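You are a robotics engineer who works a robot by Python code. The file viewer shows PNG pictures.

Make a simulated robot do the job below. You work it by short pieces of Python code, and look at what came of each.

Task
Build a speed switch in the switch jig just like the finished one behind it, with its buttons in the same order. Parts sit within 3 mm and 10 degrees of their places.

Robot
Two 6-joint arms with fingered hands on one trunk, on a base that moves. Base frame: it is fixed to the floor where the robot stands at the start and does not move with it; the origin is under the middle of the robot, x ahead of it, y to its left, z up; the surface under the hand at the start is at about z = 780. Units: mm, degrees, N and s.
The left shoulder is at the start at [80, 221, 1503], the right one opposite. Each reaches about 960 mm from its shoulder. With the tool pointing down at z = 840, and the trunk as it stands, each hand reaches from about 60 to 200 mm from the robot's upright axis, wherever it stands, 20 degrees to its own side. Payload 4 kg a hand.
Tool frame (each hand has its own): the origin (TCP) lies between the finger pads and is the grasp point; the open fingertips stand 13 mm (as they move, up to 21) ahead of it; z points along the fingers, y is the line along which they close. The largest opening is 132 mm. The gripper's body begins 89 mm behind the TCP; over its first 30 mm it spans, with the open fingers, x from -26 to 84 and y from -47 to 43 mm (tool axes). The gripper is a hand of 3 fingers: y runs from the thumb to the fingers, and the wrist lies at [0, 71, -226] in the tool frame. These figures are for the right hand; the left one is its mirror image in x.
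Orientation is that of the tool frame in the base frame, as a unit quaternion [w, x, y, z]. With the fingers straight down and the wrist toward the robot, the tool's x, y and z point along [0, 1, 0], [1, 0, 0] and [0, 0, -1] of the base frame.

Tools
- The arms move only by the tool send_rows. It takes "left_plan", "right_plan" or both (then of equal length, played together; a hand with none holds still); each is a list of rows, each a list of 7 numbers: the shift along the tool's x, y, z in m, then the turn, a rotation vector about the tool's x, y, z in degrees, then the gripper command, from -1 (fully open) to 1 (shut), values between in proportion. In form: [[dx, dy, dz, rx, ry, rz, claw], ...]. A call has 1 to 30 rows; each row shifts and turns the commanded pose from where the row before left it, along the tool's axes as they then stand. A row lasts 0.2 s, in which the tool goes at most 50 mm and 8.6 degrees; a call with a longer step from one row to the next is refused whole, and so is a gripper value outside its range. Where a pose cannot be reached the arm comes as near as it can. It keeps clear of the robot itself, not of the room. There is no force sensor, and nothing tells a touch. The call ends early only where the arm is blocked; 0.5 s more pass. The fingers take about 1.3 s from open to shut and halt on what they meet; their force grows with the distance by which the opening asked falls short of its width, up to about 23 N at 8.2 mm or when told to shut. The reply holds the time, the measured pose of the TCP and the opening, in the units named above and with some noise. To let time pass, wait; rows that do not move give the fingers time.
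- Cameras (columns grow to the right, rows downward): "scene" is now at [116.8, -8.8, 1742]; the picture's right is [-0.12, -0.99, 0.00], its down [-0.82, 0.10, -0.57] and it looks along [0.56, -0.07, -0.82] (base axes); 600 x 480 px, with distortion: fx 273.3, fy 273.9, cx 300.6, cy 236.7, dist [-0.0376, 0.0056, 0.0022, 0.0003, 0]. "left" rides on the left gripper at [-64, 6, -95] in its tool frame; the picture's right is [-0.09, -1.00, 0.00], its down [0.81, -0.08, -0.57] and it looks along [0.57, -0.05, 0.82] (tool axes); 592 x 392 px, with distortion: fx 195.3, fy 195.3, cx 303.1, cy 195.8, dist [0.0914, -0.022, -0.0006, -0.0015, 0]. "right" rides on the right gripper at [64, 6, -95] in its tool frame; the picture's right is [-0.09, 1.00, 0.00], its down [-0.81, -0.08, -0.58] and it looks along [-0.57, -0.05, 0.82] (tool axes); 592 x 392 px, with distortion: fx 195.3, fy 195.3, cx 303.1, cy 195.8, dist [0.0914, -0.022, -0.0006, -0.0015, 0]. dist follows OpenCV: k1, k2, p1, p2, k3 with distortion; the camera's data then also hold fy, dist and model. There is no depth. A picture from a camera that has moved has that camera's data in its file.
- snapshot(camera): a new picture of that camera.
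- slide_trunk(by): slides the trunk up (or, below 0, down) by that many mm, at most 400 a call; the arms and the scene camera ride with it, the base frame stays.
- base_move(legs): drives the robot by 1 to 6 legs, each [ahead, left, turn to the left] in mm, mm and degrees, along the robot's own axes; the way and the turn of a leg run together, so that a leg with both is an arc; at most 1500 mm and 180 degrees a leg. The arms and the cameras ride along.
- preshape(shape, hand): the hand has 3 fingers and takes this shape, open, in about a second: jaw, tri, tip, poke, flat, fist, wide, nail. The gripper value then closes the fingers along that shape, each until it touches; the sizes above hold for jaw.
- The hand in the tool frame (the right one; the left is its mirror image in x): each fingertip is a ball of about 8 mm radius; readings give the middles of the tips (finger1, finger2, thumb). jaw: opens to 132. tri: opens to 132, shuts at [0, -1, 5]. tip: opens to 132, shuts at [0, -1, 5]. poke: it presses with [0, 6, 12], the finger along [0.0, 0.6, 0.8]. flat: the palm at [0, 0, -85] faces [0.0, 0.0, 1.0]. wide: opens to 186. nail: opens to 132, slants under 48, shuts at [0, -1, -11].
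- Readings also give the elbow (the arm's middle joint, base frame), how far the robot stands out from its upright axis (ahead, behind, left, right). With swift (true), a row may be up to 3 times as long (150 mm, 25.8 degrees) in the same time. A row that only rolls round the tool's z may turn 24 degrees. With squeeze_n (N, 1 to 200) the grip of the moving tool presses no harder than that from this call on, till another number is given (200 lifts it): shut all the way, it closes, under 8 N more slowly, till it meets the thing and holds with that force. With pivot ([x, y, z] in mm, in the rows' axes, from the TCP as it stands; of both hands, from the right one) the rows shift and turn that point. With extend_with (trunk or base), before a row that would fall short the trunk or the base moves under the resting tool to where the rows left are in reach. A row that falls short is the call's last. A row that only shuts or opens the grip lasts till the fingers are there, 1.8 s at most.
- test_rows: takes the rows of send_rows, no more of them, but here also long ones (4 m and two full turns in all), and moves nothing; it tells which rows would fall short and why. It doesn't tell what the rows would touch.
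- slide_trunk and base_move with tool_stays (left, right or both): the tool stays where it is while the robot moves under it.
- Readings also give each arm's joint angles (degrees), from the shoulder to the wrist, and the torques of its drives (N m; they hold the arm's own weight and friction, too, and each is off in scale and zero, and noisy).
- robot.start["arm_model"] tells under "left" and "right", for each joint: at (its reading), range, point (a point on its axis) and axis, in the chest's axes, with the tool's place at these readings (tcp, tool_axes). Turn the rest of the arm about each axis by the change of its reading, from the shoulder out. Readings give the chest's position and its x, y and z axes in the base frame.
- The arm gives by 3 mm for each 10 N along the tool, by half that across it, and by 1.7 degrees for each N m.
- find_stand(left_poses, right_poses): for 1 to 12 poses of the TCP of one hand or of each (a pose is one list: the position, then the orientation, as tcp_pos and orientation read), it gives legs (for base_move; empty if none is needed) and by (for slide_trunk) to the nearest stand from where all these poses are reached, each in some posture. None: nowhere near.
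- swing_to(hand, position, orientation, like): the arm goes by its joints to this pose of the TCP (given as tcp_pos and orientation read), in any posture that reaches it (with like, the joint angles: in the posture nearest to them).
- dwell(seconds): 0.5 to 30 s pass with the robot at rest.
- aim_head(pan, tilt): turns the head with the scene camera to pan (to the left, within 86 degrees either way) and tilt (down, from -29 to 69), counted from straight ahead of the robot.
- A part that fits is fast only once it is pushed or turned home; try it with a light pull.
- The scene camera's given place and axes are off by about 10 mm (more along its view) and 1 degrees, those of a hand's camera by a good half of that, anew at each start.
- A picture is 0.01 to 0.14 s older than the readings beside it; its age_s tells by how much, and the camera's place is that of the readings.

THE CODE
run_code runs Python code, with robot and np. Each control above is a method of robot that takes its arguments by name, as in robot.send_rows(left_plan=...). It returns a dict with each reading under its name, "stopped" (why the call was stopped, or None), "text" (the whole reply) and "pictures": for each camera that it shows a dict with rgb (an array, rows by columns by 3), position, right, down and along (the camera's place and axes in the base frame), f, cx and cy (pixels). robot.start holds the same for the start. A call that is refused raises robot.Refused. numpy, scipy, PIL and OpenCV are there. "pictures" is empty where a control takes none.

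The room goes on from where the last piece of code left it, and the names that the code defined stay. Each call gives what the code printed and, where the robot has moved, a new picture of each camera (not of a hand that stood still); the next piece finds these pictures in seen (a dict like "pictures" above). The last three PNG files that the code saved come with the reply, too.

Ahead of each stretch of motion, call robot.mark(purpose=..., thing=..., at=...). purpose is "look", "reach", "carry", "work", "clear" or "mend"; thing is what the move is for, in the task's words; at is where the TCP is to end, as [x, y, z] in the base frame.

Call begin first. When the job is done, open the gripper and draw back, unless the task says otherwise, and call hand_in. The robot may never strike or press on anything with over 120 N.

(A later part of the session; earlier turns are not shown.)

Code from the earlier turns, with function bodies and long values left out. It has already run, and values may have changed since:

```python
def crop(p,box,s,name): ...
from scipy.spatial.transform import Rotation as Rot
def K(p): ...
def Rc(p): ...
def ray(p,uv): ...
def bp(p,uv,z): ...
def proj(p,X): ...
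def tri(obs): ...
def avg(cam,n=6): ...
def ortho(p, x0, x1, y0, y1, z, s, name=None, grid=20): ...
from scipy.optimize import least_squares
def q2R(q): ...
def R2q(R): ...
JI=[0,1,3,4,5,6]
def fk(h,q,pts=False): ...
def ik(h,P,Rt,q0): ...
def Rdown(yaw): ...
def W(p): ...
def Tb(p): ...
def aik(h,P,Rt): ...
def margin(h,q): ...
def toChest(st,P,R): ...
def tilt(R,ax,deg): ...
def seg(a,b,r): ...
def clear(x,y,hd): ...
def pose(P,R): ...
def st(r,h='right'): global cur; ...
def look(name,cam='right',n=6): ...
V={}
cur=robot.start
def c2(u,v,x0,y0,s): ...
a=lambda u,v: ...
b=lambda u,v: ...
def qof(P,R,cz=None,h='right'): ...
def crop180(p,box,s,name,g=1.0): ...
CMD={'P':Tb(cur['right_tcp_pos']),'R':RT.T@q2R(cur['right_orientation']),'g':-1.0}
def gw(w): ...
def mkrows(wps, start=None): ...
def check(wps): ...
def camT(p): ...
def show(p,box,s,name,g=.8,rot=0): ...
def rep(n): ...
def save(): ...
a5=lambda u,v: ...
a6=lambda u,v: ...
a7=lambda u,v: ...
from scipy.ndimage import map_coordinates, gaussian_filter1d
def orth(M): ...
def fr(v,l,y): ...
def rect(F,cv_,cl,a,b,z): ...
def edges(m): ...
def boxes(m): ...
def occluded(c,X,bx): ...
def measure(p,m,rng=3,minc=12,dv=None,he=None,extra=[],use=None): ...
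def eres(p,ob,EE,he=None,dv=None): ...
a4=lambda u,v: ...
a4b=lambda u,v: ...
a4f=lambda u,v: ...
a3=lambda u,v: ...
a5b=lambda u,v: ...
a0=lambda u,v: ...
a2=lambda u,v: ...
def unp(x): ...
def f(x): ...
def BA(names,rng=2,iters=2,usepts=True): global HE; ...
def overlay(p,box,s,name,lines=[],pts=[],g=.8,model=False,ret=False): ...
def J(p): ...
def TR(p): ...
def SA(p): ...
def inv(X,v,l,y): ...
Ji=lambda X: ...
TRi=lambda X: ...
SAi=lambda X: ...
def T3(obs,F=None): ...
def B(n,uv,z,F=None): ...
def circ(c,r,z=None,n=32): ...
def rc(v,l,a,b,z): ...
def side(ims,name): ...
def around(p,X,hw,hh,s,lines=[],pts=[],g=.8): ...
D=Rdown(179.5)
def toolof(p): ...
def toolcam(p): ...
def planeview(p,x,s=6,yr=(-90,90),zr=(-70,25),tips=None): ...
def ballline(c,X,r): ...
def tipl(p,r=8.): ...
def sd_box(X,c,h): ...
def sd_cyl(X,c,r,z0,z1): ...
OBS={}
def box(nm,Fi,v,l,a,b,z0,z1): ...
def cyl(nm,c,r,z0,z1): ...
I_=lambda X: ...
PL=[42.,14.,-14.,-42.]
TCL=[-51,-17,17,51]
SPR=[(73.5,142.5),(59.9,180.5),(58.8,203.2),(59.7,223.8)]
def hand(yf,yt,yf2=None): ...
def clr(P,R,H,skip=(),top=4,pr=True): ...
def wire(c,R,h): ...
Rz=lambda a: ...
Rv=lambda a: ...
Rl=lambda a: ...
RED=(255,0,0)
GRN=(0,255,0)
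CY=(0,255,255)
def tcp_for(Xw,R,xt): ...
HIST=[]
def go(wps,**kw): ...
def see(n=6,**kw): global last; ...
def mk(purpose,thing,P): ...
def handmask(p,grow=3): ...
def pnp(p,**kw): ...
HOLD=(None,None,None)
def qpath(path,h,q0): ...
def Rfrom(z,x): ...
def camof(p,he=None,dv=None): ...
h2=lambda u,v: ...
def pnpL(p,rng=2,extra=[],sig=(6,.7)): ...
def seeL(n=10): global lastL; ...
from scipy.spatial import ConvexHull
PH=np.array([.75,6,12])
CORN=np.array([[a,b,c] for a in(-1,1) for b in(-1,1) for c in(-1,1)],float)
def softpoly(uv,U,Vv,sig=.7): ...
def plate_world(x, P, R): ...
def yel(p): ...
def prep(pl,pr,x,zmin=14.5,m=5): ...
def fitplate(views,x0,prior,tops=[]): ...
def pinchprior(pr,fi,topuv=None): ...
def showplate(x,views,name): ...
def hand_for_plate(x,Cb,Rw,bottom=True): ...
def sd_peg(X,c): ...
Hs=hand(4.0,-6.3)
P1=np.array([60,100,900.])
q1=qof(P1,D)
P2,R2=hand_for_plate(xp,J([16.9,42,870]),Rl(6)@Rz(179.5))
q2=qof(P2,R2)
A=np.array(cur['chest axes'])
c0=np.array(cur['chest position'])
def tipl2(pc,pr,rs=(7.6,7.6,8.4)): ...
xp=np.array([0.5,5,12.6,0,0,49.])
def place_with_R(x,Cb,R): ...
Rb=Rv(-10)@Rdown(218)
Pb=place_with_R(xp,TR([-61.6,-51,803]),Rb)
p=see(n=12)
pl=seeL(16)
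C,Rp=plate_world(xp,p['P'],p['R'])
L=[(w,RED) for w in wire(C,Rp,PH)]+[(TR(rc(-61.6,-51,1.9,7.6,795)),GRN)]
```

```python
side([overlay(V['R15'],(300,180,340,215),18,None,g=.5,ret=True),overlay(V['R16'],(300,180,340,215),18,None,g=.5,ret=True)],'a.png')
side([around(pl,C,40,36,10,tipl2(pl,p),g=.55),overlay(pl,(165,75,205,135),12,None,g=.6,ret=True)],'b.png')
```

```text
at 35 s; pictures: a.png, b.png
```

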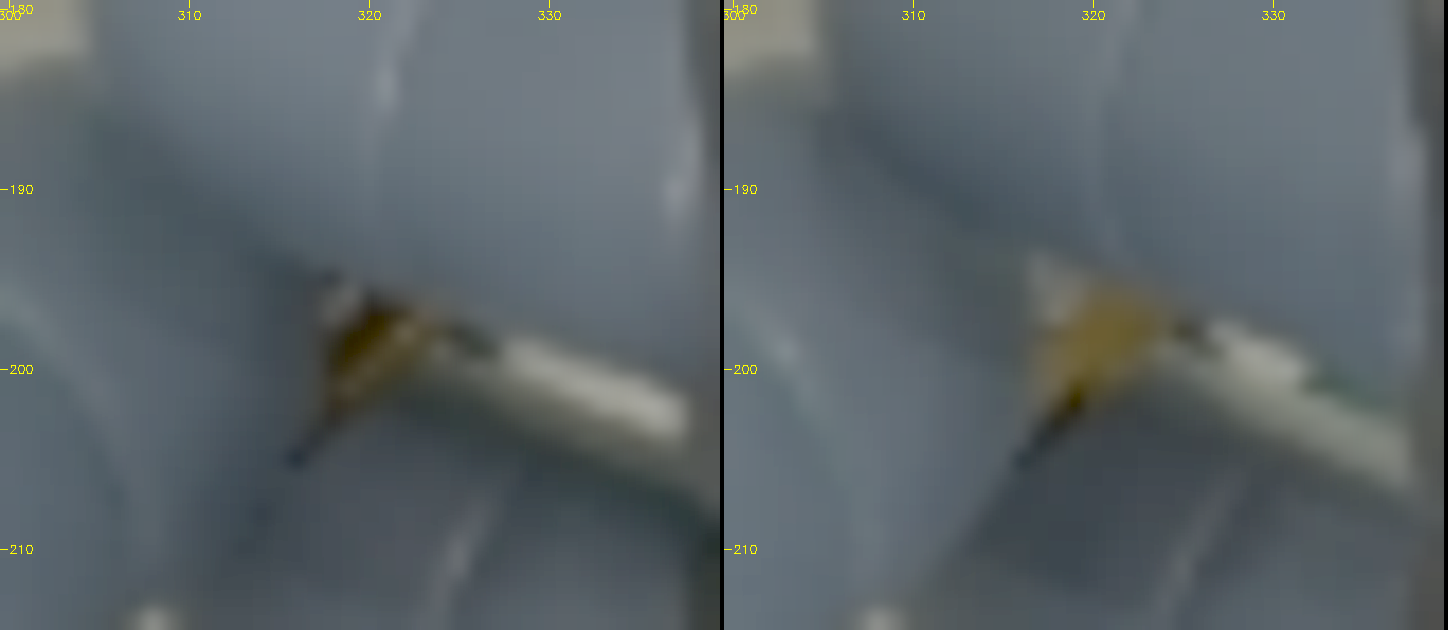

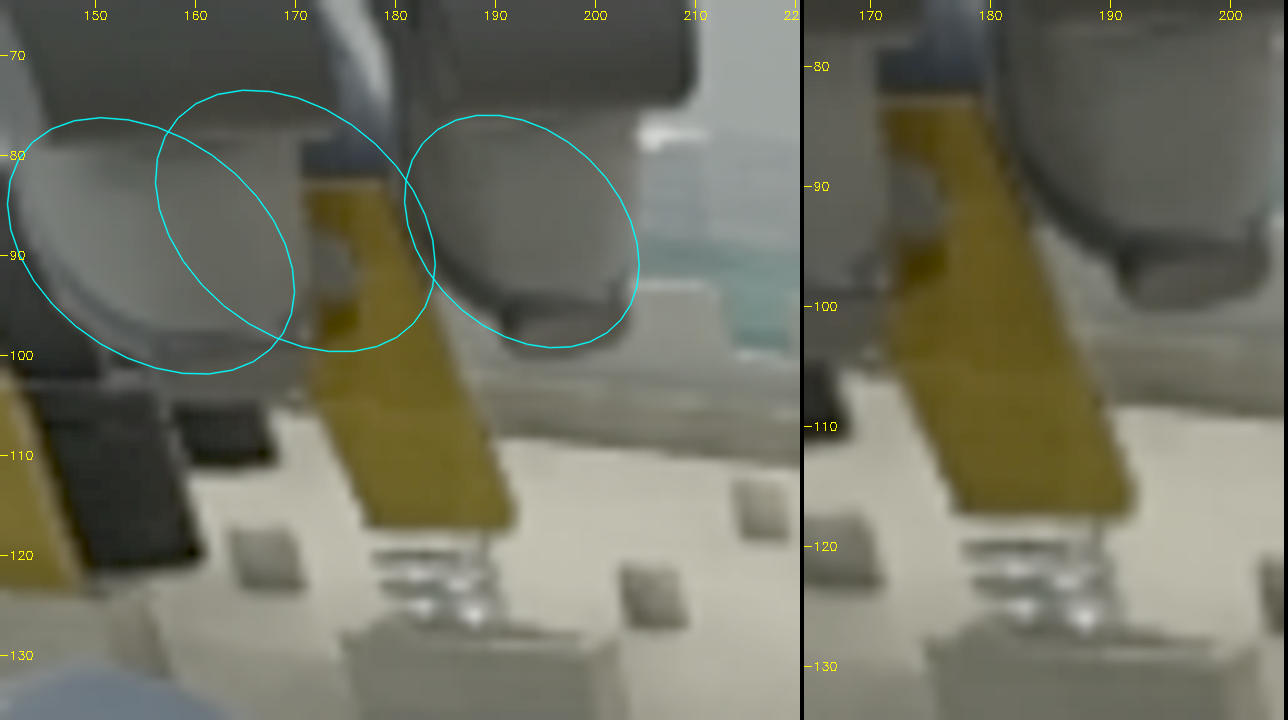

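```python
PLEN=23.
def plate_corners(x,P,R):
    C,Rp=plate_world(x,P,R); return C+(CORN*[.75,6,PLEN/2])@Rp.T
def finger_cover(pc,pr,Xs,grow=1.0):
    # true where a finger lies between the camera and the point
    c=camof(pc)['position']; t=pr['tips']; H=hand(t[0][1],t[2][1],t[1][1]); S=pr['P']+H[:,:3]@pr['R'].T
    nails=pr['P']+np.array([[12,t[0][1]+2,11],[-12,t[1][1]+2,11],[0,t[2][1]-2,11]])@pr['R'].T
    S=np.r_[S,nails]; rad=np.r_[H[:,3],[4.5]*3]
    out=[]
    for X in Xs:
        d=X-c; L=np.linalg.norm(d); d/=L; a=(S-c)@d; pe=np.linalg.norm(S-c-a[:,None]*d,axis=1)
        out.append(((pe<rad+grow)&(a<L+1)).any())
    return np.array(out)
def sil_obs(pc,pr,Xc,ch,rng,minc,cover=True):
    c=camof(pc); uv=proj(c,Xc); hv=ConvexHull(uv).vertices; ctr=uv.mean(0); out=[]; ss=np.arange(-rng-2,rng+2.01,.25)
    for i,j in zip(hv,np.roll(hv,-1)):
        Lp=np.linalg.norm(uv[j]-uv[i])
        if Lp<4: continue
        ts=np.linspace(1.5/Lp,1-1.5/Lp,max(2,int(Lp/1.5))); Xs=Xc[i]+(Xc[j]-Xc[i])*ts[:,None]; cov=finger_cover(pc,pr,Xs) if cover else np.zeros(len(ts),bool)
        tg=(uv[j]-uv[i])/Lp; nr=np.array([-tg[1],tg[0]]); nr*=np.sign((ctr-uv[i])@nr)
        for t,X,cv in zip(ts,Xs,cov):
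            if cv: continue
            u=proj(c,X); prf=map_coordinates(ch,(u+ss[:,None]*nr).T[::-1],order=1,mode='nearest'); g=gaussian_filter1d(prf,2.5,order=1)*4
            k=8+np.argmax(g[8:-8])
            if g[k]<minc or g[k]<g[k-1] or g[k]<g[k+1]: continue
            o=ss[k]+.125*(g[k-1]-g[k+1])/(g[k-1]-2*g[k]+g[k+1]-1e-9); out.append((i,j,t,*(u+o*nr),*nr))
    return np.array(out).reshape(-1,7)
def sil_res(pc,Xc,ob):
    i=ob[:,0].astype(int);j=ob[:,1].astype(int); X=Xc[i]+(Xc[j]-Xc[i])*ob[:,2:3]
    return ((proj(camof(pc),X)-ob[:,3:5])*ob[:,5:7]).sum(1)
def fitplate(views,x0,sig0,rngs=(4,2,1.5),extra=None):
    x=np.r_[np.array(x0,float),0,0,0]
    for rg in rngs:
        OBp=[sil_obs(pl,pr,plate_corners(x,pr['P']+x[6:],pr['R']),yel(pl),rg,5) for pl,pr in views]
        def f(x):
            r=np.concatenate([sil_res(pl,plate_corners(x,pr['P']+x[6:],pr['R']),ob) for (pl,pr),ob in zip(views,OBp)])/.35
            return np.r_[np.sign(r)*np.sqrt(np.log1p(r*r))*.8,(x[:6]-x0)/sig0,x[6:]/.4,extra(x) if extra else []]
        s=least_squares(f,x); x=s.x
    print('plate',x,'sd',np.sqrt(np.diag(np.linalg.inv(s.jac.T@s.jac)))[:6],'n',[len(o) for o in OBp],'rms',np.sqrt(np.mean(s.fun**2)).round(2)); return x
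def plate_world(x,P,R):
    Rp=R@Rot.from_rotvec(np.radians(x[3:6])).as_matrix()@np.array([[0,1,0],[1,0,0],[0,0,-1.]]); return P+R@x[:3],Rp
def showplate(x,views,name,more=[]):
    ims=[]; o=x[6:9] if len(x)>6 else 0
    for pl,pr in views:
        C,Rp=plate_world(x,pr['P']+o,pr['R']); L=[(w,RED) for w in wire(C,Rp,np.array([.75,6,PLEN/2]))]+more
        ims+=[around(pl,C,24,34,10,L,g=.6)]
    ims+=[around(pr,C,26,34,10,L,g=.6)]; side(ims,name)
views=[(V['L3'],V['R15']),(V['L4'],V['R16'])]
xp=fitplate(views,[-1,1.5,12.8,0,0,49],np.array([3,3,1,5,5,8]))
showplate(xp,views,'a.png',[(TR(rc(-61.6,-51,1.9,7.6,795)),GRN)])
Xc=plate_corners(xp,p['P']+xp[6:],p['R']); print(TRi(Xc))
```

```text
plate [-0.77  1.51 12.84  3.05  1.45 49.31 -0.06  0.01 -0.02] sd [0.38 0.19 0.39 1.23 0.85 0.58] n [38, 46] rms 0.57
[[-56.55 -43.68 801.97]
 [-57.84 -39.46 824.54]
 [-58.76 -55.29 804.01]
 [-60.06 -51.07 826.58]
 [-58.02 -43.42 801.83]
 [-59.31 -39.2  824.41]
 [-60.24 -55.03 803.88]
 [-61.53 -50.82 826.45]]
at 35 s; pictures: a.png
```

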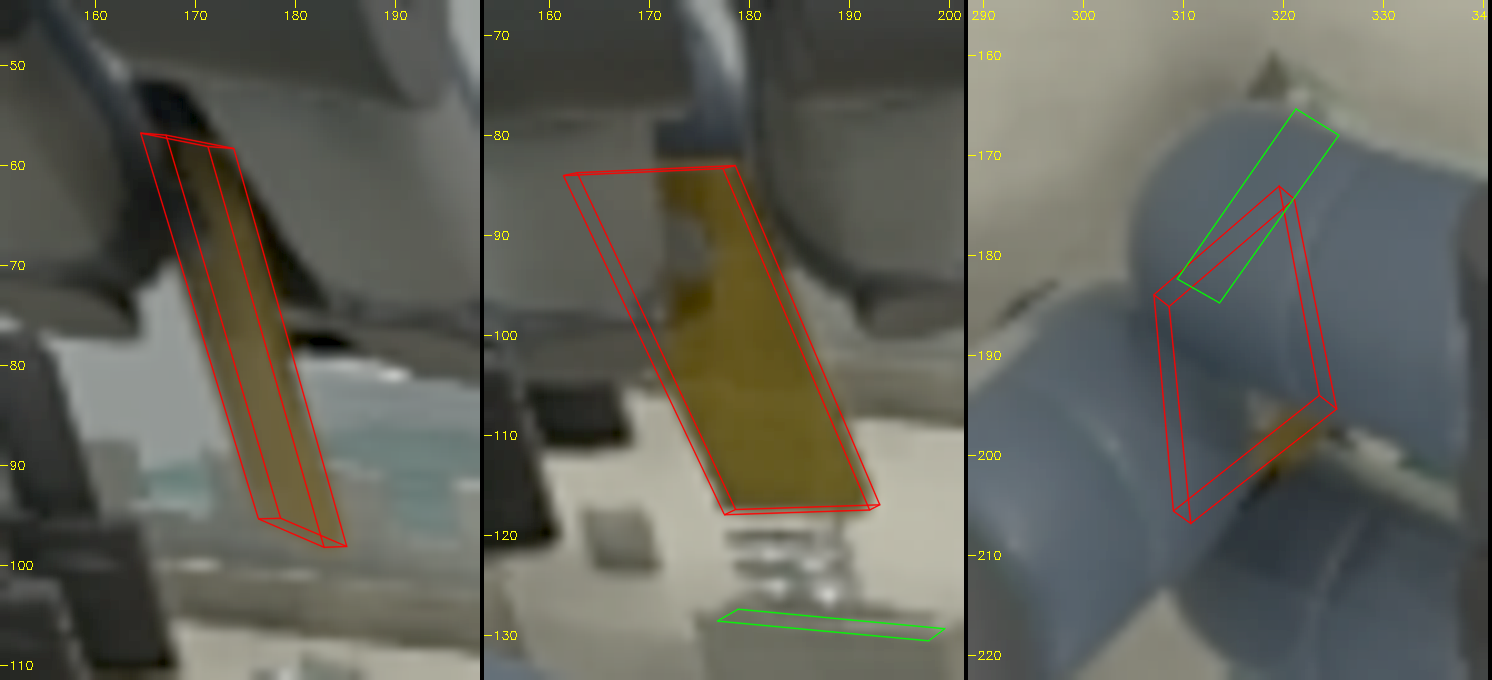

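```python
PLEN=23.6
xp=fitplate(views,xp[:6],np.array([3,3,1,5,5,8]))
def bottom(x,P,R):
    Xc=plate_corners(x,P,R); b=Xc[[0,2,4,6]]; return (b[0]+b[2])/2,(b[1]+b[3])/2,Xc
def plate_state(x,pr,Fi):
    a,b,Xc=bottom(x,pr['P']+(x[6:9] if len(x)>6 else 0),pr['R']); C,Rp=plate_world(x,pr['P'],pr['R'])
    print('  bottom ends',Fi(a),Fi(b),'lean v %.1f  tilt l %.1f'%(np.degrees(np.arcsin(Rp[0,2])),np.degrees(np.arcsin(Rp[1,2]))))
def put(x,Xb,R):
    a,b,_=bottom(x,np.zeros(3),R); return np.array(Xb)-(a+b)/2
def errR(p): return p['cmd'][1]@p['R'].T
def to(p,P,R=None,*a):
    # command that should bring the measured tool to P,R
    return (np.array(P)+(p['cmd'][0]-p['P']),None if R is None else errR(p)@R,None)+a
Rb=Rl(2.5)@Rv(-10)@Rdown(219.5); Pb=put(xp,TR([-61.9,-51.3,798]),Rb); print(qof(Pb,Rb), cur['right_joint angles'], qof(p['P'],p['R']))
plate_state(xp,{'P':Pb,'R':Rb},TRi)
```

```text
plate [-0.81  1.46 12.7   4.22  0.77 49.07  0.02  0.06  0.02] sd [0.38 0.18 0.39 1.07 0.74 0.57] n [39, 46] rms 0.5
[ -16.91    5.19    0.    104.57  -11.45  -79.76 -170.91] [-18.0, 4.6, 0.0, 106.1, -14.6, -79.2, -169.1] [ -18.07    4.92    0.    105.33  -14.6   -78.98 -169.07]
  bottom ends [-60.97 -45.39 797.06] [-62.79 -57.1  798.99] lean v -1.7  tilt l 9.6
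at 35 s; pictures: none, as the robot has not moved
```

```python
Rb=Rl(3.5)@Rv(-10)@Rdown(219.5); Pb=put(xp,TR([-61.9,-51.3,798]),Rb)
r=go([to(p,Pb,Rb,4),HOLD])
p=see(n=10); pl=seeL(12); views.append((pl,p))
xp=fitplate(views,xp[:6],np.array([3,3,1,5,5,8]),rngs=(2,1.5)); plate_state(xp,p,TRi)
showplate(xp,views[-1:],'a.png',[(TR(rc(-61.6,-51,1.9,7.6,795.2)),GRN)])
```

```text
Traceback (most recent call last):
  File "code40", line 3, in <module>
    r=go([to(p,Pb,Rb,4),HOLD])
  File "code27", line 5, in go
    rows,path,e=mkrows(wps); r=_go(wps,**kw)
                               ~~~^^^^^^^^^^
  File "code12", line 26, in go
    m=min(margin('right',q) for q in qs); assert m>1.5,('margin',m)
                                                 ^^^^^
AssertionError: ('margin', np.float64(0.8376261255813802))
at 35 s; pictures: none, as the robot has not moved
```

```python
def go(wps,mm=1.0,**kw):
    rows,path,e=mkrows(wps); qs=[qof(P,R) for P,R in path]
    m=min(margin('right',q) for q in qs); assert m>mm,('margin',m)
    assert len(rows)<=30,len(rows)
    r=robot.send_rows(right_plan=rows,**kw); CMD.update(e); st(r)
    for P,R in path: HIST.append(('cmd',P,R))
    if r['stopped']: print(r['text'])
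    return r
Rb=Rl(3.5)@Rv(-10)@Rdown(219); Pb=put(xp,TR([-61.9,-51.3,798]),Rb)
r=go([to(p,Pb,Rb,4),HOLD])
p=see(n=10); pl=seeL(12); views.append((pl,p))
xp=fitplate(views,xp[:6],np.array([3,3,1,5,5,8]),rngs=(2,1.5)); plate_state(xp,p,TRi)
showplate(xp,views[-1:],'a.png',[(TR(rc(-61.6,-51,1.9,7.6,795.2)),GRN)])
```

```text
t 35.9 stop None T [ 43.7 131.7 820.2] rot [-8.7  6.8 38.9] w 0.1 q [ -16.7    5.4  104.7  -11.3  -80.6 -170.4] chest 1342.9
 pnp n 138 med 0.08 dv [ 0.02 -1.62 -0.53  0.01  0.02 -0.05] sd [0.17 0.11 0.1 ]
  R17 tool [ 42.28 131.51 821.15] cmd-tool [3.69 1.3  1.63] roterr [-0.19  0.03  0.05] tips [[12.4, 3.5, 5.2], [-11.6, 3.7, 4.1], [0.1, -6.2, 3.8]]
 pnpL n 238 med 0.12 dv [ 1.77 -4.64 -3.73 -0.13 -0.07  0.22] sd [0.23 0.17 0.14 0.02 0.03 0.04]
plate [-0.78  1.37 12.72  4.73  0.09 49.2   0.03  0.12  0.02] sd [0.38 0.16 0.38 0.96 0.51 0.57] n [40, 44, 45] rms 0.57
  bottom ends [-61.61 -44.82 796.24] [-63.56 -56.52 798.09] lean v -1.1  tilt l 9.2
at 36 s; pictures: scene, right, a.png
```

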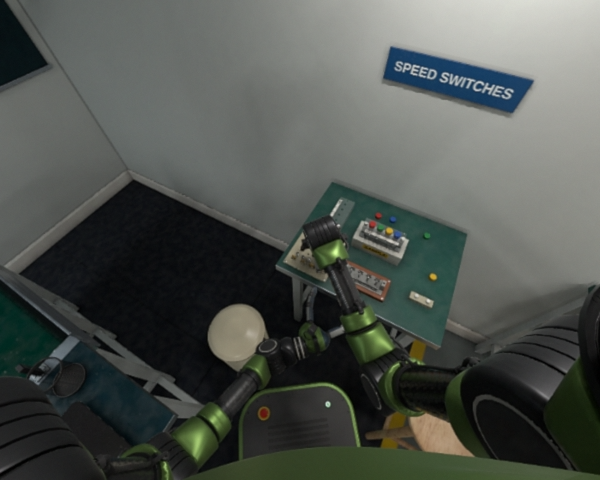

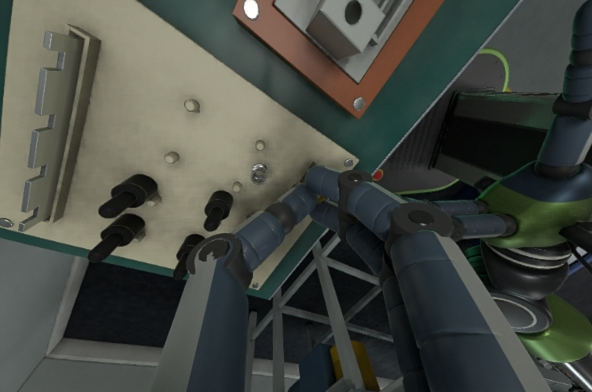

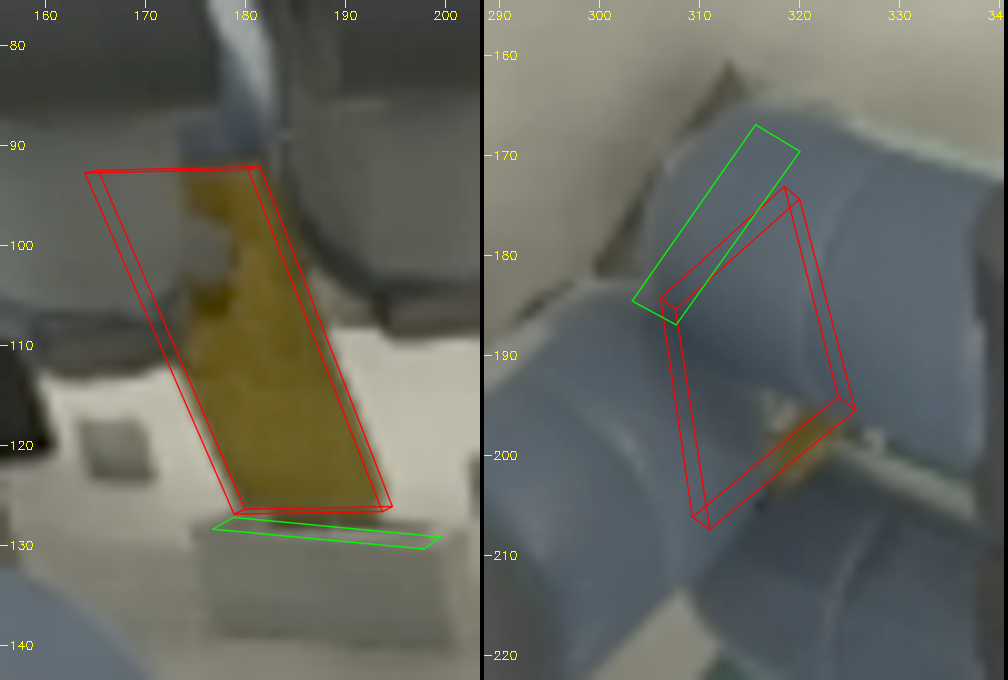

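```python
P0=CMD['P'].copy()
r=go([(P0+[.8,-1,-1.5],None,None,2),(P0+[1.1,-1.2,-3.2],None,None,2),(P0+[1.1,-1.4,-5.5],None,None,2.5)])
p=see(n=10); pl=seeL(12); plate_state(xp,p,TRi)
showplate(xp,[(pl,p)],'a.png',[(TR(rc(-61.6,-51,1.9,7.6,795.2)),GRN)])
overlay(pl,(160,80,215,145),12,'b.png',g=.6)
```

```text
t 37.0 stop None T [ 45.4 130.6 815.5] rot [-8.7  6.8 38.9] w 0.1 q [ -16.4    5.1  104.3  -11.1  -79.9 -170.6] chest 1343.0
 pnp n 135 med 0.09 dv [ 2.05 -0.54  0.5   0.02 -0.03  0.01] sd [0.17 0.12 0.15]
  R18 tool [ 43.43 129.81 816.95] cmd-tool [3.64 1.6  0.33] roterr [-0.12  0.07 -0.02] tips [[12.4, 3.5, 5.2], [-11.6, 3.7, 4.1], [0.1, -6.2, 3.8]]
 pnpL n 237 med 0.13 dv [ 1.73 -4.57 -3.76 -0.13 -0.08  0.23] sd [0.23 0.17 0.14 0.03 0.03 0.04]
  bottom ends [-60.47 -46.48 792.05] [-62.43 -58.17 793.88] lean v -1.0  tilt l 9.1
at 37 s; pictures: scene, right, a.png, b.png
```

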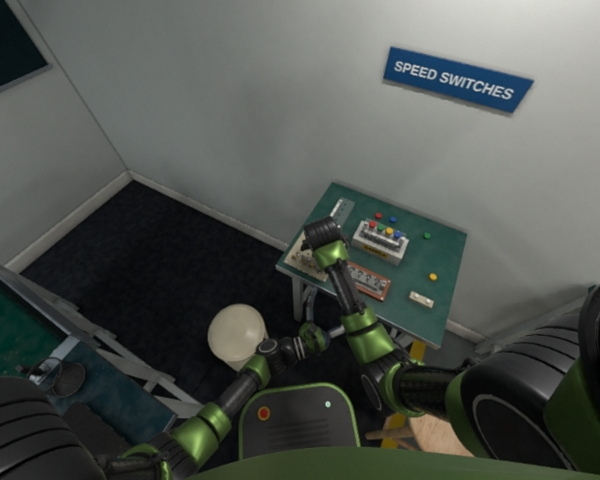

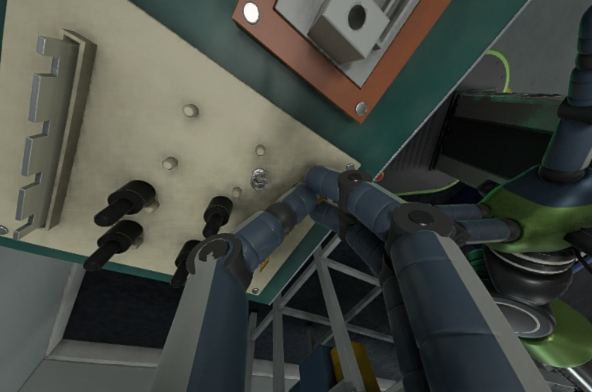

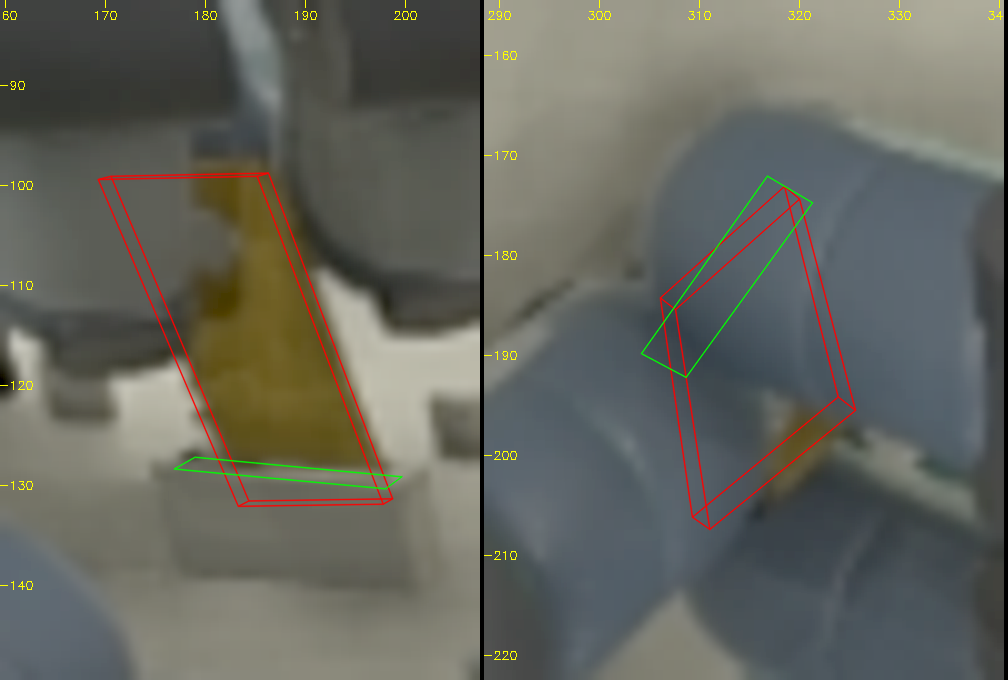

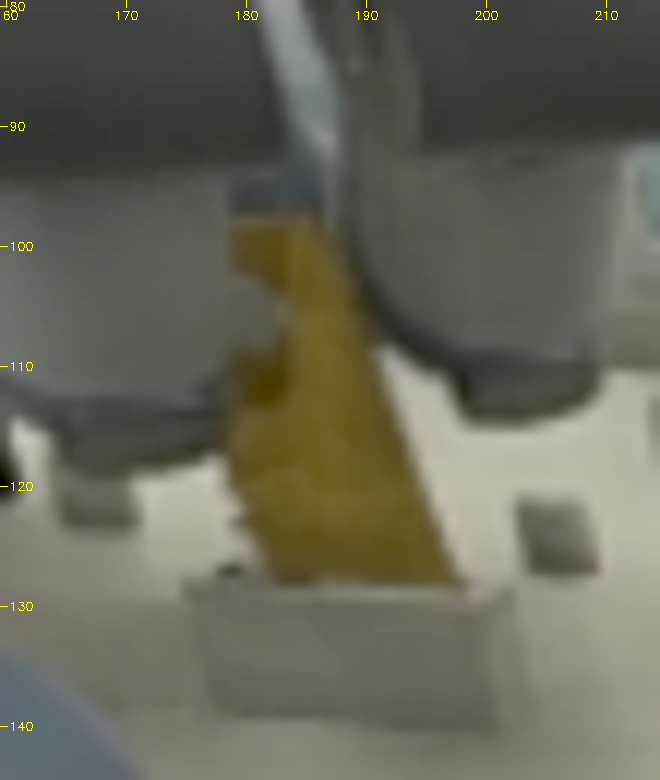

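```python
P0=CMD['P'].copy()
r=go([(P0+[-.4,.6,-2.3],None,None,1.5),HOLD,(None,None,gw(12))])
print(r['right_fingertips'])
p=see(n=6); pl=seeL(12)
LT=[(w,RED) for l in TCL for w in wire(TR([-61.6,l,799]),Rz(-.5),np.array([.75,6,11.8]))]
side([overlay(pl,(160,80,215,145),10,None,LT,g=.6,ret=True),overlay(p,(280,155,350,225),10,None,LT,g=.6,ret=True)],'a.png')
```

```text
t 38.8 stop None T [ 45.8 131.  814.9] rot [-8.7  6.8 38.9] w 12.6 q [ -16.6    5.1  103.8  -11.3  -79.5 -170.3] chest 1342.9
[[11.3, 12.8, 5.0], [-12.0, 12.5, 4.4], [0.2, -15.3, 3.6]]
 pnp n 135 med 0.07 dv [ 0.02 -0.47  0.35  0.02  0.01  0.02] sd [0.18 0.13 0.16]
  R19 tool [ 42.83 130.66 814.02] cmd-tool [3.84 1.35 0.96] roterr [-0.15  0.11 -0.02] tips [[11.3, 12.8, 5.0], [-12.0, 12.5, 4.4], [0.2, -15.3, 3.6]]
 pnpL n 235 med 0.1 dv [ 1.77 -4.59 -3.79 -0.13 -0.07  0.21] sd [0.23 0.17 0.14 0.02 0.03 0.04]
at 39 s; pictures: scene, right, a.png
```

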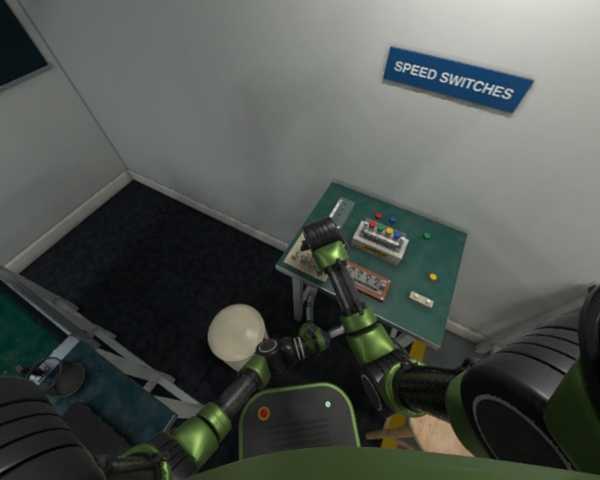

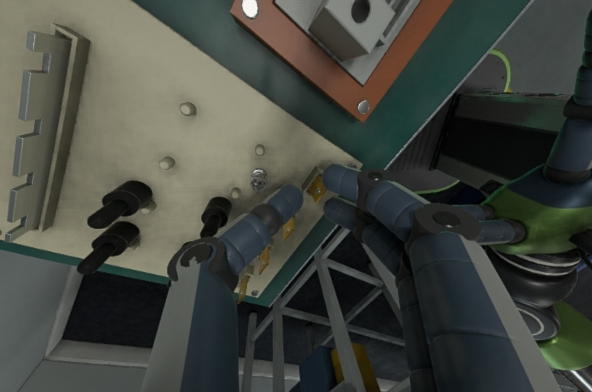

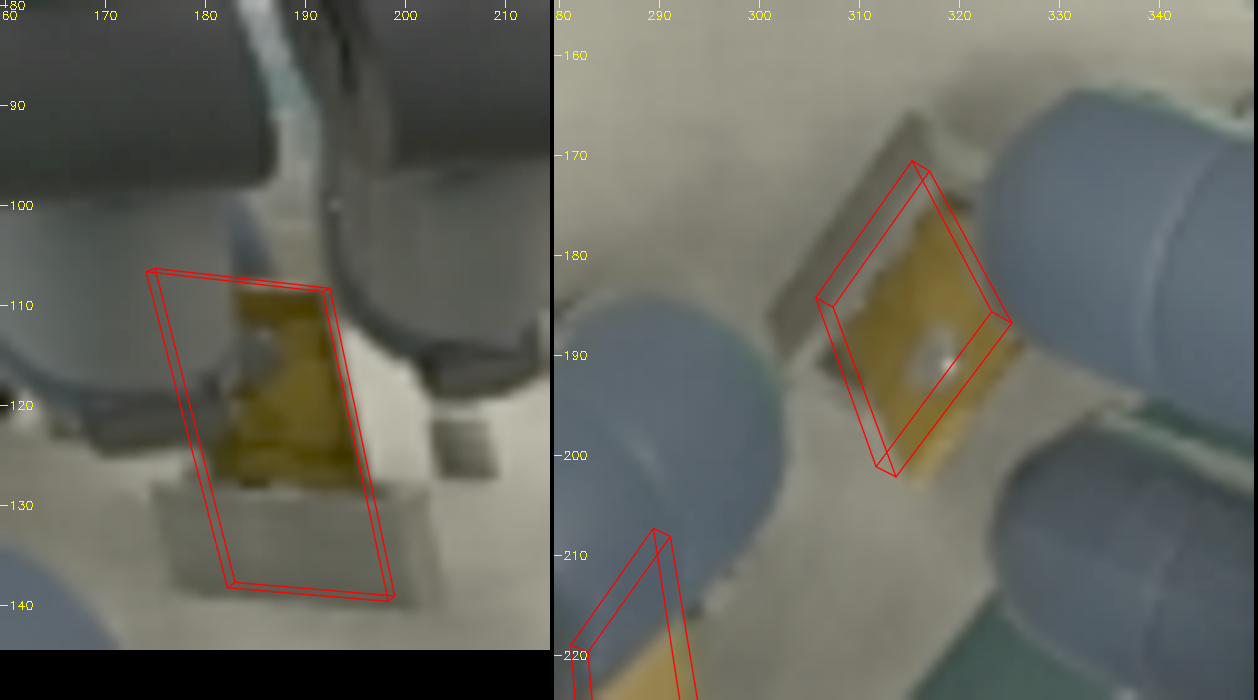

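```python
def hand(yf,yt,yf2=None):
    S=[]
    def chain(x,pts):
        for (y0,z0,r0),(y1,z1,r1) in zip(pts[:-1],pts[1:]):
            for t in np.linspace(0,1,9): S.append((x,y0+(y1-y0)*t,z0+(z1-z0)*t,r0+(r1-r0)*t))
    for x,y in ((12,yf),(-12,yf if yf2 is None else yf2)): chain(x,[(y,4.6,7.8),(y+17,-11.5,8.8),(42+(y-10)*.6,-42,10),(30,-90,12)])
    chain(0,[(yt,3.9,8.5),(yt-12.5,-11,9.5),(-43+(yt+8)*.65,-39,11),(-28,-90,13)])
    return np.array(S)
HT=hand(5.5,-6.7,3.6); HTo=hand(9.7,-10.7)
def xT(delta,zc=13.3): return np.array([6.2+delta*.707,-.5-delta*.707,zc,0,0,-45.])
for k in (3,0,2,1):
  for delta,lean,tl in [(2,0,0),(2,6,0),(0,6,0),(0,8,6),(2,8,6),(-2,8,0),(3,4,0),(2,6,-5)]:
    R=Rl(lean)@Rv(tl)@Rdown(134.5); P=put(xT(delta),J([16.9,PL[k],802.5]),R); q=qof(P,R)
    print(k,(delta,lean,tl),round(margin('right',q)),round(clr(P,R,HT,pr=False),1),end=' '); clr(P,R,HTo,top=2)
for i,l in enumerate(TCL):
    R=Rdown(134.5); P=put(xT(1.5),TR([-61.6,l,787.3]),R); q=qof(P,R); print(P,q[JI].round(),qof(P+[0,0,50],R)[JI].round(),end=' '); clr(P,R,hand(12.5,-14),skip=['tc%d'%i],top=3)
```

```text
3 (2, 0, 0) 15 -1.9 [(-2.8, 'peg3', 'f1:0'), (8.0, 'peg2', 'f2:5')]
3 (2, 6, 0) 12 0.5 [(-0.8, 'peg3', 'f1:0'), (9.1, 'rim2', 'f2:0')]
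3 (0, 6, 0) 12 -0.0 [(-1.7, 'peg3', 'f1:0'), (9.1, 'rim2', 'f2:0')]
3 (0, 8, 6) 13 0.8 [(-1.3, 'peg3', 'f1:0'), (8.1, 'post-1', 'f1:0')]
3 (2, 8, 6) 13 0.9 [(-0.8, 'peg3', 'f1:0'), (10.1, 'post-1', 'f1:0')]
3 (-2, 8, 0) 11 0.7 [(-1.4, 'peg3', 'f1:0'), (8.2, 'post-1', 'f1:0')]
3 (3, 4, 0) 13 0.1 [(-0.9, 'peg3', 'f1:0'), (8.2, 'peg2', 'f1:5')]
3 (2, 6, -5) 10 1.0 [(0.0, 'peg3', 'f1:0'), (6.6, 'peg2', 'f1:5')]
0 (2, 0, 0) 11 -2.0 [(-4.2, 'post1', 'f1:4'), (-2.8, 'peg0', 'f1:0')]
0 (2, 6, 0) 8 -1.1 [(-3.3, 'post1', 'f1:4'), (-0.8, 'peg0', 'f1:0')]
0 (0, 6, 0) 8 -0.0 [(-1.7, 'peg0', 'f1:0'), (-1.7, 'post1', 'f1:4')]
0 (0, 8, 6) 9 0.8 [(-1.3, 'peg0', 'f1:0'), (1.6, 'post1', 'f1:4')]
0 (2, 8, 6) 9 0.9 [(-0.8, 'peg0', 'f1:0'), (0.0, 'post1', 'f1:4')]
0 (-2, 8, 0) 7 0.7 [(-1.4, 'peg0', 'f1:0'), (0.2, 'post1', 'f1:5')]
0 (3, 4, 0) 9 -2.1 [(-4.4, 'post1', 'f1:4'), (-0.9, 'peg0', 'f1:0')]
0 (2, 6, -5) 6 -3.5 [(-5.7, 'post1', 'f1:4'), (0.0, 'peg0', 'f1:0')]
2 (2, 0, 0) 13 -1.9 [(-2.8, 'peg2', 'f1:0'), (8.0, 'peg1', 'f2:5')]
2 (2, 6, 0) 10 0.5 [(-0.8, 'peg2', 'f1:0'), (9.1, 'rim1', 'f2:0')]
2 (0, 6, 0) 10 -0.0 [(-1.7, 'peg2', 'f1:0'), (9.1, 'rim1', 'f2:0')]
2 (0, 8, 6) 11 0.8 [(-1.3, 'peg2', 'f1:0'), (10.5, 'rim2', 'th:0')]
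2 (2, 8, 6) 11 0.9 [(-0.8, 'peg2', 'f1:0'), (10.7, 'rim2', 'th:0')]
2 (-2, 8, 0) 9 0.7 [(-1.4, 'peg2', 'f1:0'), (9.0, 'rim1', 'f2:0')]
2 (3, 4, 0) 11 0.1 [(-0.9, 'peg2', 'f1:0'), (8.2, 'peg1', 'f1:5')]
2 (2, 6, -5) 9 1.0 [(0.0, 'peg2', 'f1:0'), (6.6, 'peg1', 'f1:5')]
1 (2, 0, 0) 12 -1.9 [(-2.8, 'peg1', 'f1:0'), (4.3, 'post1', 'f2:8')]
1 (2, 6, 0) 9 0.5 [(-0.8, 'peg1', 'f1:0'), (5.3, 'post1', 'f2:8')]
1 (0, 6, 0) 9 -0.0 [(-1.7, 'peg1', 'f1:0'), (6.6, 'post1', 'f2:8')]
1 (0, 8, 6) 10 0.8 [(-1.3, 'peg1', 'f1:0'), (10.5, 'rim1', 'th:0')]
1 (2, 8, 6) 10 0.9 [(-0.8, 'peg1', 'f1:0'), (10.7, 'rim1', 'th:0')]
1 (-2, 8, 0) 8 0.7 [(-1.4, 'peg1', 'f1:0'), (8.5, 'post1', 'f2:8')]
1 (3, 4, 0) 10 0.1 [(-0.9, 'peg1', 'f1:0'), (4.3, 'post1', 'f2:8')]
1 (2, 6, -5) 7 1.0 [(0.0, 'peg1', 'f1:0'), (1.1, 'post1', 'f2:8')]
[ 45.29 133.11 812.4 ] [ -22.   11.   94.  -42. -110.  -91.] [ -22.   13.  100.  -44. -115.  -97.] [(-6.4, 'tc1', 'f2:2'), (5.8, 'trim1', 'f2:0'), (9.0, 'trim0', 'f1:0')]
[ 45.57 167.11 812.4 ] [ -24.   16.   88.  -41. -110.  -88.] [ -24.   17.   94.  -44. -116.  -94.] [(-6.4, 'tc2', 'f2:2'), (5.1, 'ts1', 'f2:0'), (5.8, 'trim2', 'f2:0')]
[ 45.85 201.1  812.4 ] [ -26.   21.   81.  -41. -109.  -85.] [ -26.   22.   87.  -43. -115.  -91.] [(-6.4, 'tc3', 'f2:2'), (2.4, 'ts1', 'th:0'), (3.1, 'ts2', 'th:0')]
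[ 46.13 235.1  812.4 ] [ -28.   26.   73.  -40. -108.  -82.] [ -28.   27.   80.  -42. -114.  -87.] [(0.3, 'ts3', 'th:0'), (9.0, 'trim3', 'f1:0'), (10.5, 'ts2', 'th:1')]
at 39 s; pictures: none, as the robot has not moved
```

```python
box('tc0',TRi,-61.6,-51,2,6,780,811)
RT1=Rdown(134.5)
def pathclr(wps,H,skip=(),off=np.array([3.5,.5,.8])):
    rows,path,e=mkrows(wps); print('clear',[round(clr(P-off,R,H,skip=skip,pr=False),1) for P,R in path],'margin',[round(margin('right',qof(P,R))) for P,R in path])
xg=xT(1.5,13.8); Pg=put(xg,TR([-61.6,51,787.3]),RT1); print(Pg)
OFF=np.array([3.6,.8,.8])
wp=[(CMD['P']+[0,2,18],None,None,10),(Pg+OFF+[0,-10,24],Rdown(140),gw(7),25,8),(Pg+OFF+[0,0,13],RT1,None,8)]
pathclr(wp,hand(12.5,-14),skip=['tc0'])
mk('reach','brass contact',Pg)
r=go(wp+[HOLD,HOLD])
p=see(); print(p['P']-Pg)
LT=[(w,RED) for l in TCL for w in wire(TR([-61.6,l,799.1]),Rz(-.5),np.array([.75,6,11.8]))]
overlay(p,(250,130,380,240),8,'a.png',LT+tipl(p))
```

```text
[ 46.13 235.1  812.9 ]
clear [11.0, 14.8, 12.8, 13.3, 14.1, 14.0, 13.0, 12.6, 14.8, 12.5, 12.9, 14.9, 12.3, 8.3] margin [1, 1, 10, 18, 27, 27, 24, 21, 17, 14, 10, 6, 6, 5]
t 42.2 stop None T [ 47.4 234.1 825.5] rot [ -0.3  -0.2 -45.2] w 7.1 q [ -27.7   25.4   76.3  -41.  -110.5  -84. ] chest 1343.2
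 pnp n 73 med 0.13 dv [-0.49 -1.18  0.15 -0.02  0.07  0.02] sd [0.13 0.24 0.24]
  R20 tool [ 46.5  235.31 825.39] cmd-tool [3.23 0.59 1.31] roterr [-0.41  0.06  0.3 ] tips [[12.4, 11.8, 4.8], [-12.3, 11.1, 4.7], [0.1, -12.7, 4.4]]
[ 0.37  0.21 12.49]
at 42 s; pictures: scene, right, a.png
```

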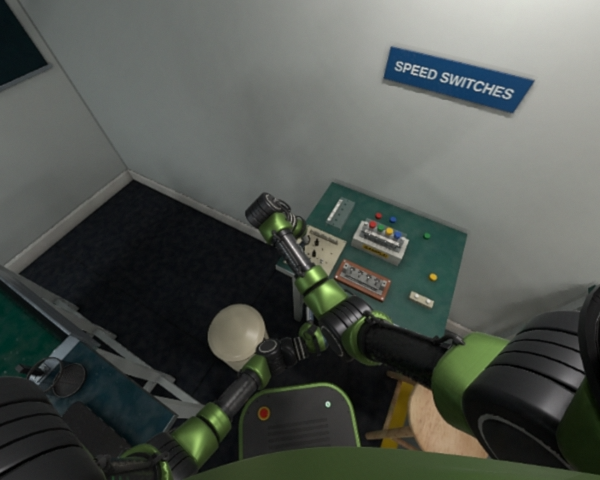

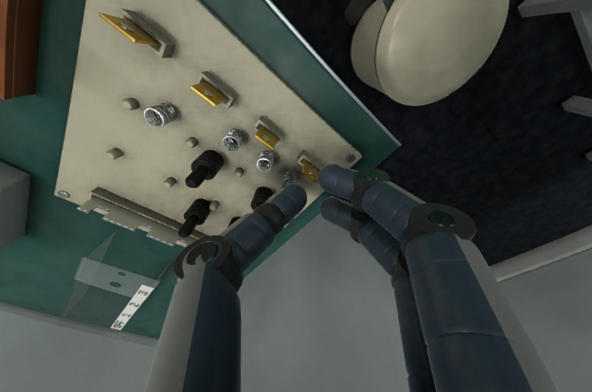

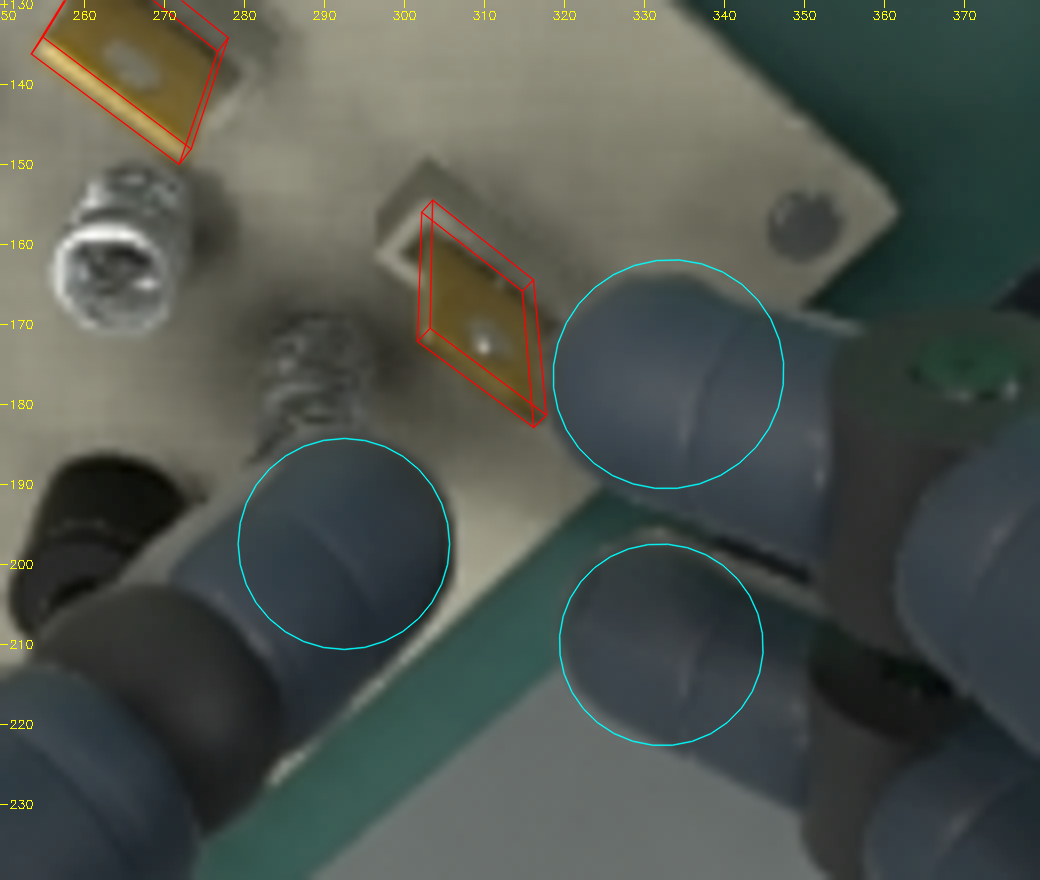

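```python
xg=xT(1.5,14.3); Pg=put(xg,TR([-61.6,51,787.3]),RT1)
r=go([to(p,Pg+[0,0,.2],RT1,6.5),HOLD,(None,None,1.0),HOLD],squeeze_n=6)
p=see(); print(p['P']-Pg); pl=seeL()
LS=[(circ((*c,z),5),GRN) for c in SPR for z in (787.3,799.7)]
side([overlay(p,(270,150,360,230),8,None,LT,ret=True),overlay(pl,(0,60,100,140),8,None,LT+LS,ret=True)],'a.png')
```

```text
t 44.2 stop None T [ 47.7 233.3 814.2] rot [  0.2  -0.1 -45.8] w 0.0 q [ -27.6   24.9   75.1  -40.3 -109.1  -82.1] chest 1343.2
 pnp n 73 med 0.1 dv [-0.67 -0.9  -0.35 -0.    0.06 -0.05] sd [0.12 0.25 0.26]
  R21 tool [ 46.27 234.85 813.36] cmd-tool [3.09 0.85 1.54] roterr [-0.23 -0.03  0.16] tips [[12.5, 6.8, 5.6], [-12.2, 4.4, 4.5], [-0.5, -3.6, 3.4]]
[ 0.14 -0.26 -0.04]
 pnpL n 168 med 0.18 dv [ 1.73 -4.42 -3.8  -0.16 -0.09  0.23] sd [0.24 0.21 0.15 0.03 0.03 0.04]
at 44 s; pictures: scene, right, a.png
```

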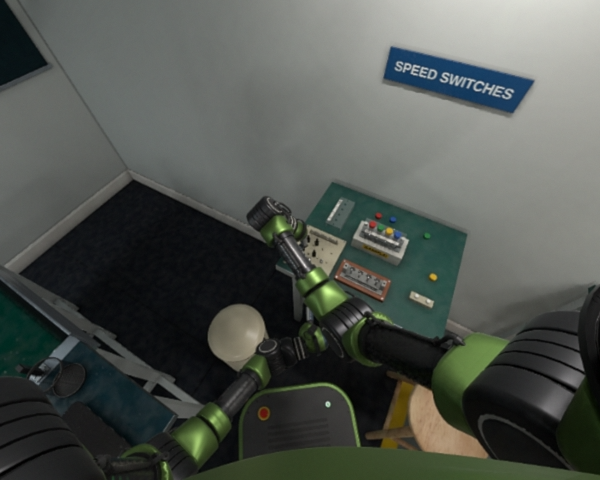

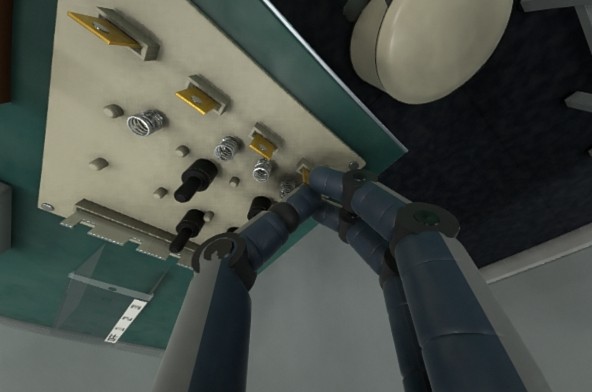

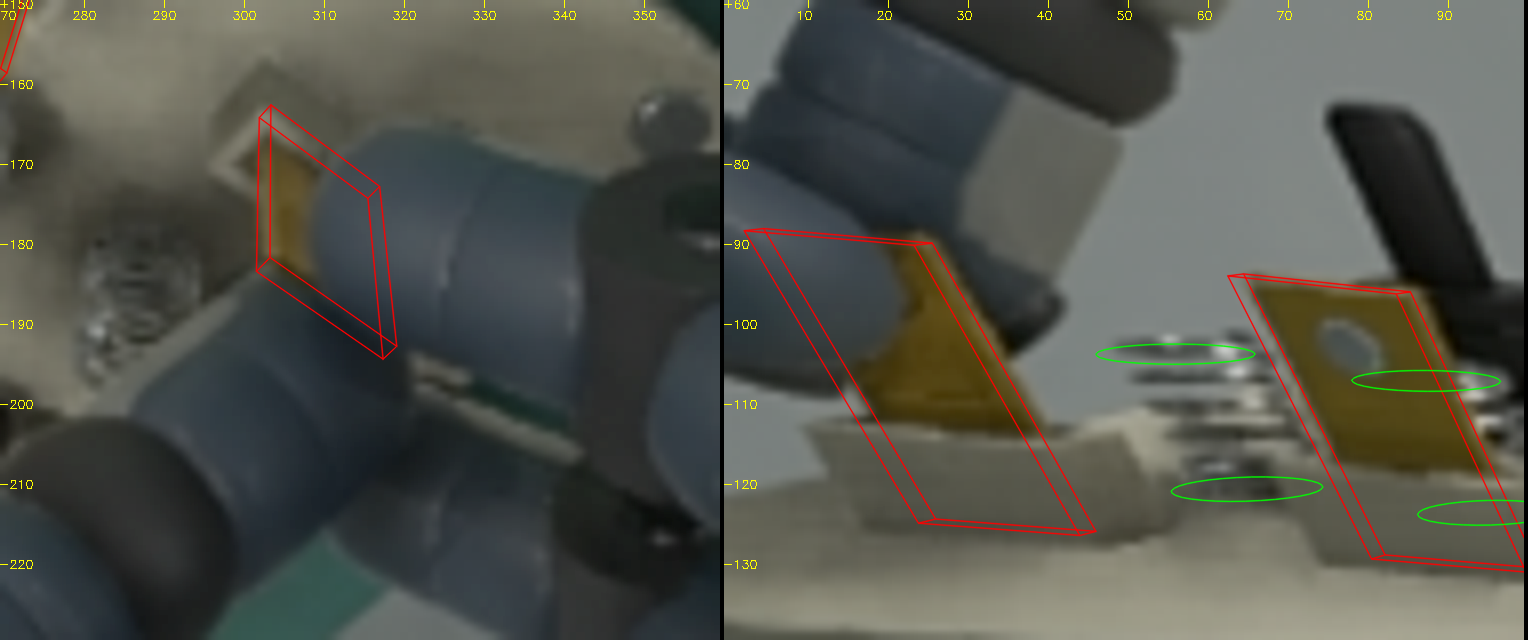

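```python
del OBS['tc3']
P0=CMD['P'].copy()
Rm=Rl(-3)@Rdown(138)
wp=[(P0+[0,0,12],None,None,6),(P0+[2,-15,34],Rm,None,16),((62,140,858),Rm,None,35)]
pathclr(wp,HT)
mk('carry','brass contact',J([16.9,-42,828]))
r=go(wp); p=see(n=8); pl=seeL(12); views=[(pl,p)]
x0=np.array([7.2,0,14.3,0,0,-48.])
xp=fitplate(views,x0,np.array([1.5,1.5,1,5,5,6])); showplate(xp,views,'a.png')
```

```text
clear [9.1, 14.8, 23.4, 27.4, 27.1, 30.1, 33.3] margin [6, 5, 5, 5, 4, 4, 5]
t 46.3 stop None T [ 60.2 139.9 859.6] rot [  1.1  -2.8 -41.9] w 0.0 q [ -22.1   12.8  100.   -45.8 -110.9  -98.1] chest 1343.3
 pnp n 267 med 0.11 dv [ 0.45  0.37  0.56  0.1  -0.03  0.01] sd [0.14 0.15 0.17]
  R22 tool [ 58.87 139.92 858.88] cmd-tool [ 3.13  0.08 -0.88] roterr [-0.05 -0.17  0.18] tips [[12.4, 5.2, 4.9], [-12.2, 4.4, 4.5], [-0.5, -3.6, 3.4]]
 pnpL n 211 med 0.1 dv [ 1.75 -4.44 -3.94 -0.16 -0.1   0.23] sd [0.23 0.17 0.14 0.03 0.03 0.04]
plate [  7.4   -2.22  13.41   2.54   0.42 -33.2    0.1   -0.12   0.15] sd [1.32 0.74 0.41 2.43 2.1  1.81] n [43] rms 0.54
at 46 s; pictures: scene, right, a.png
```

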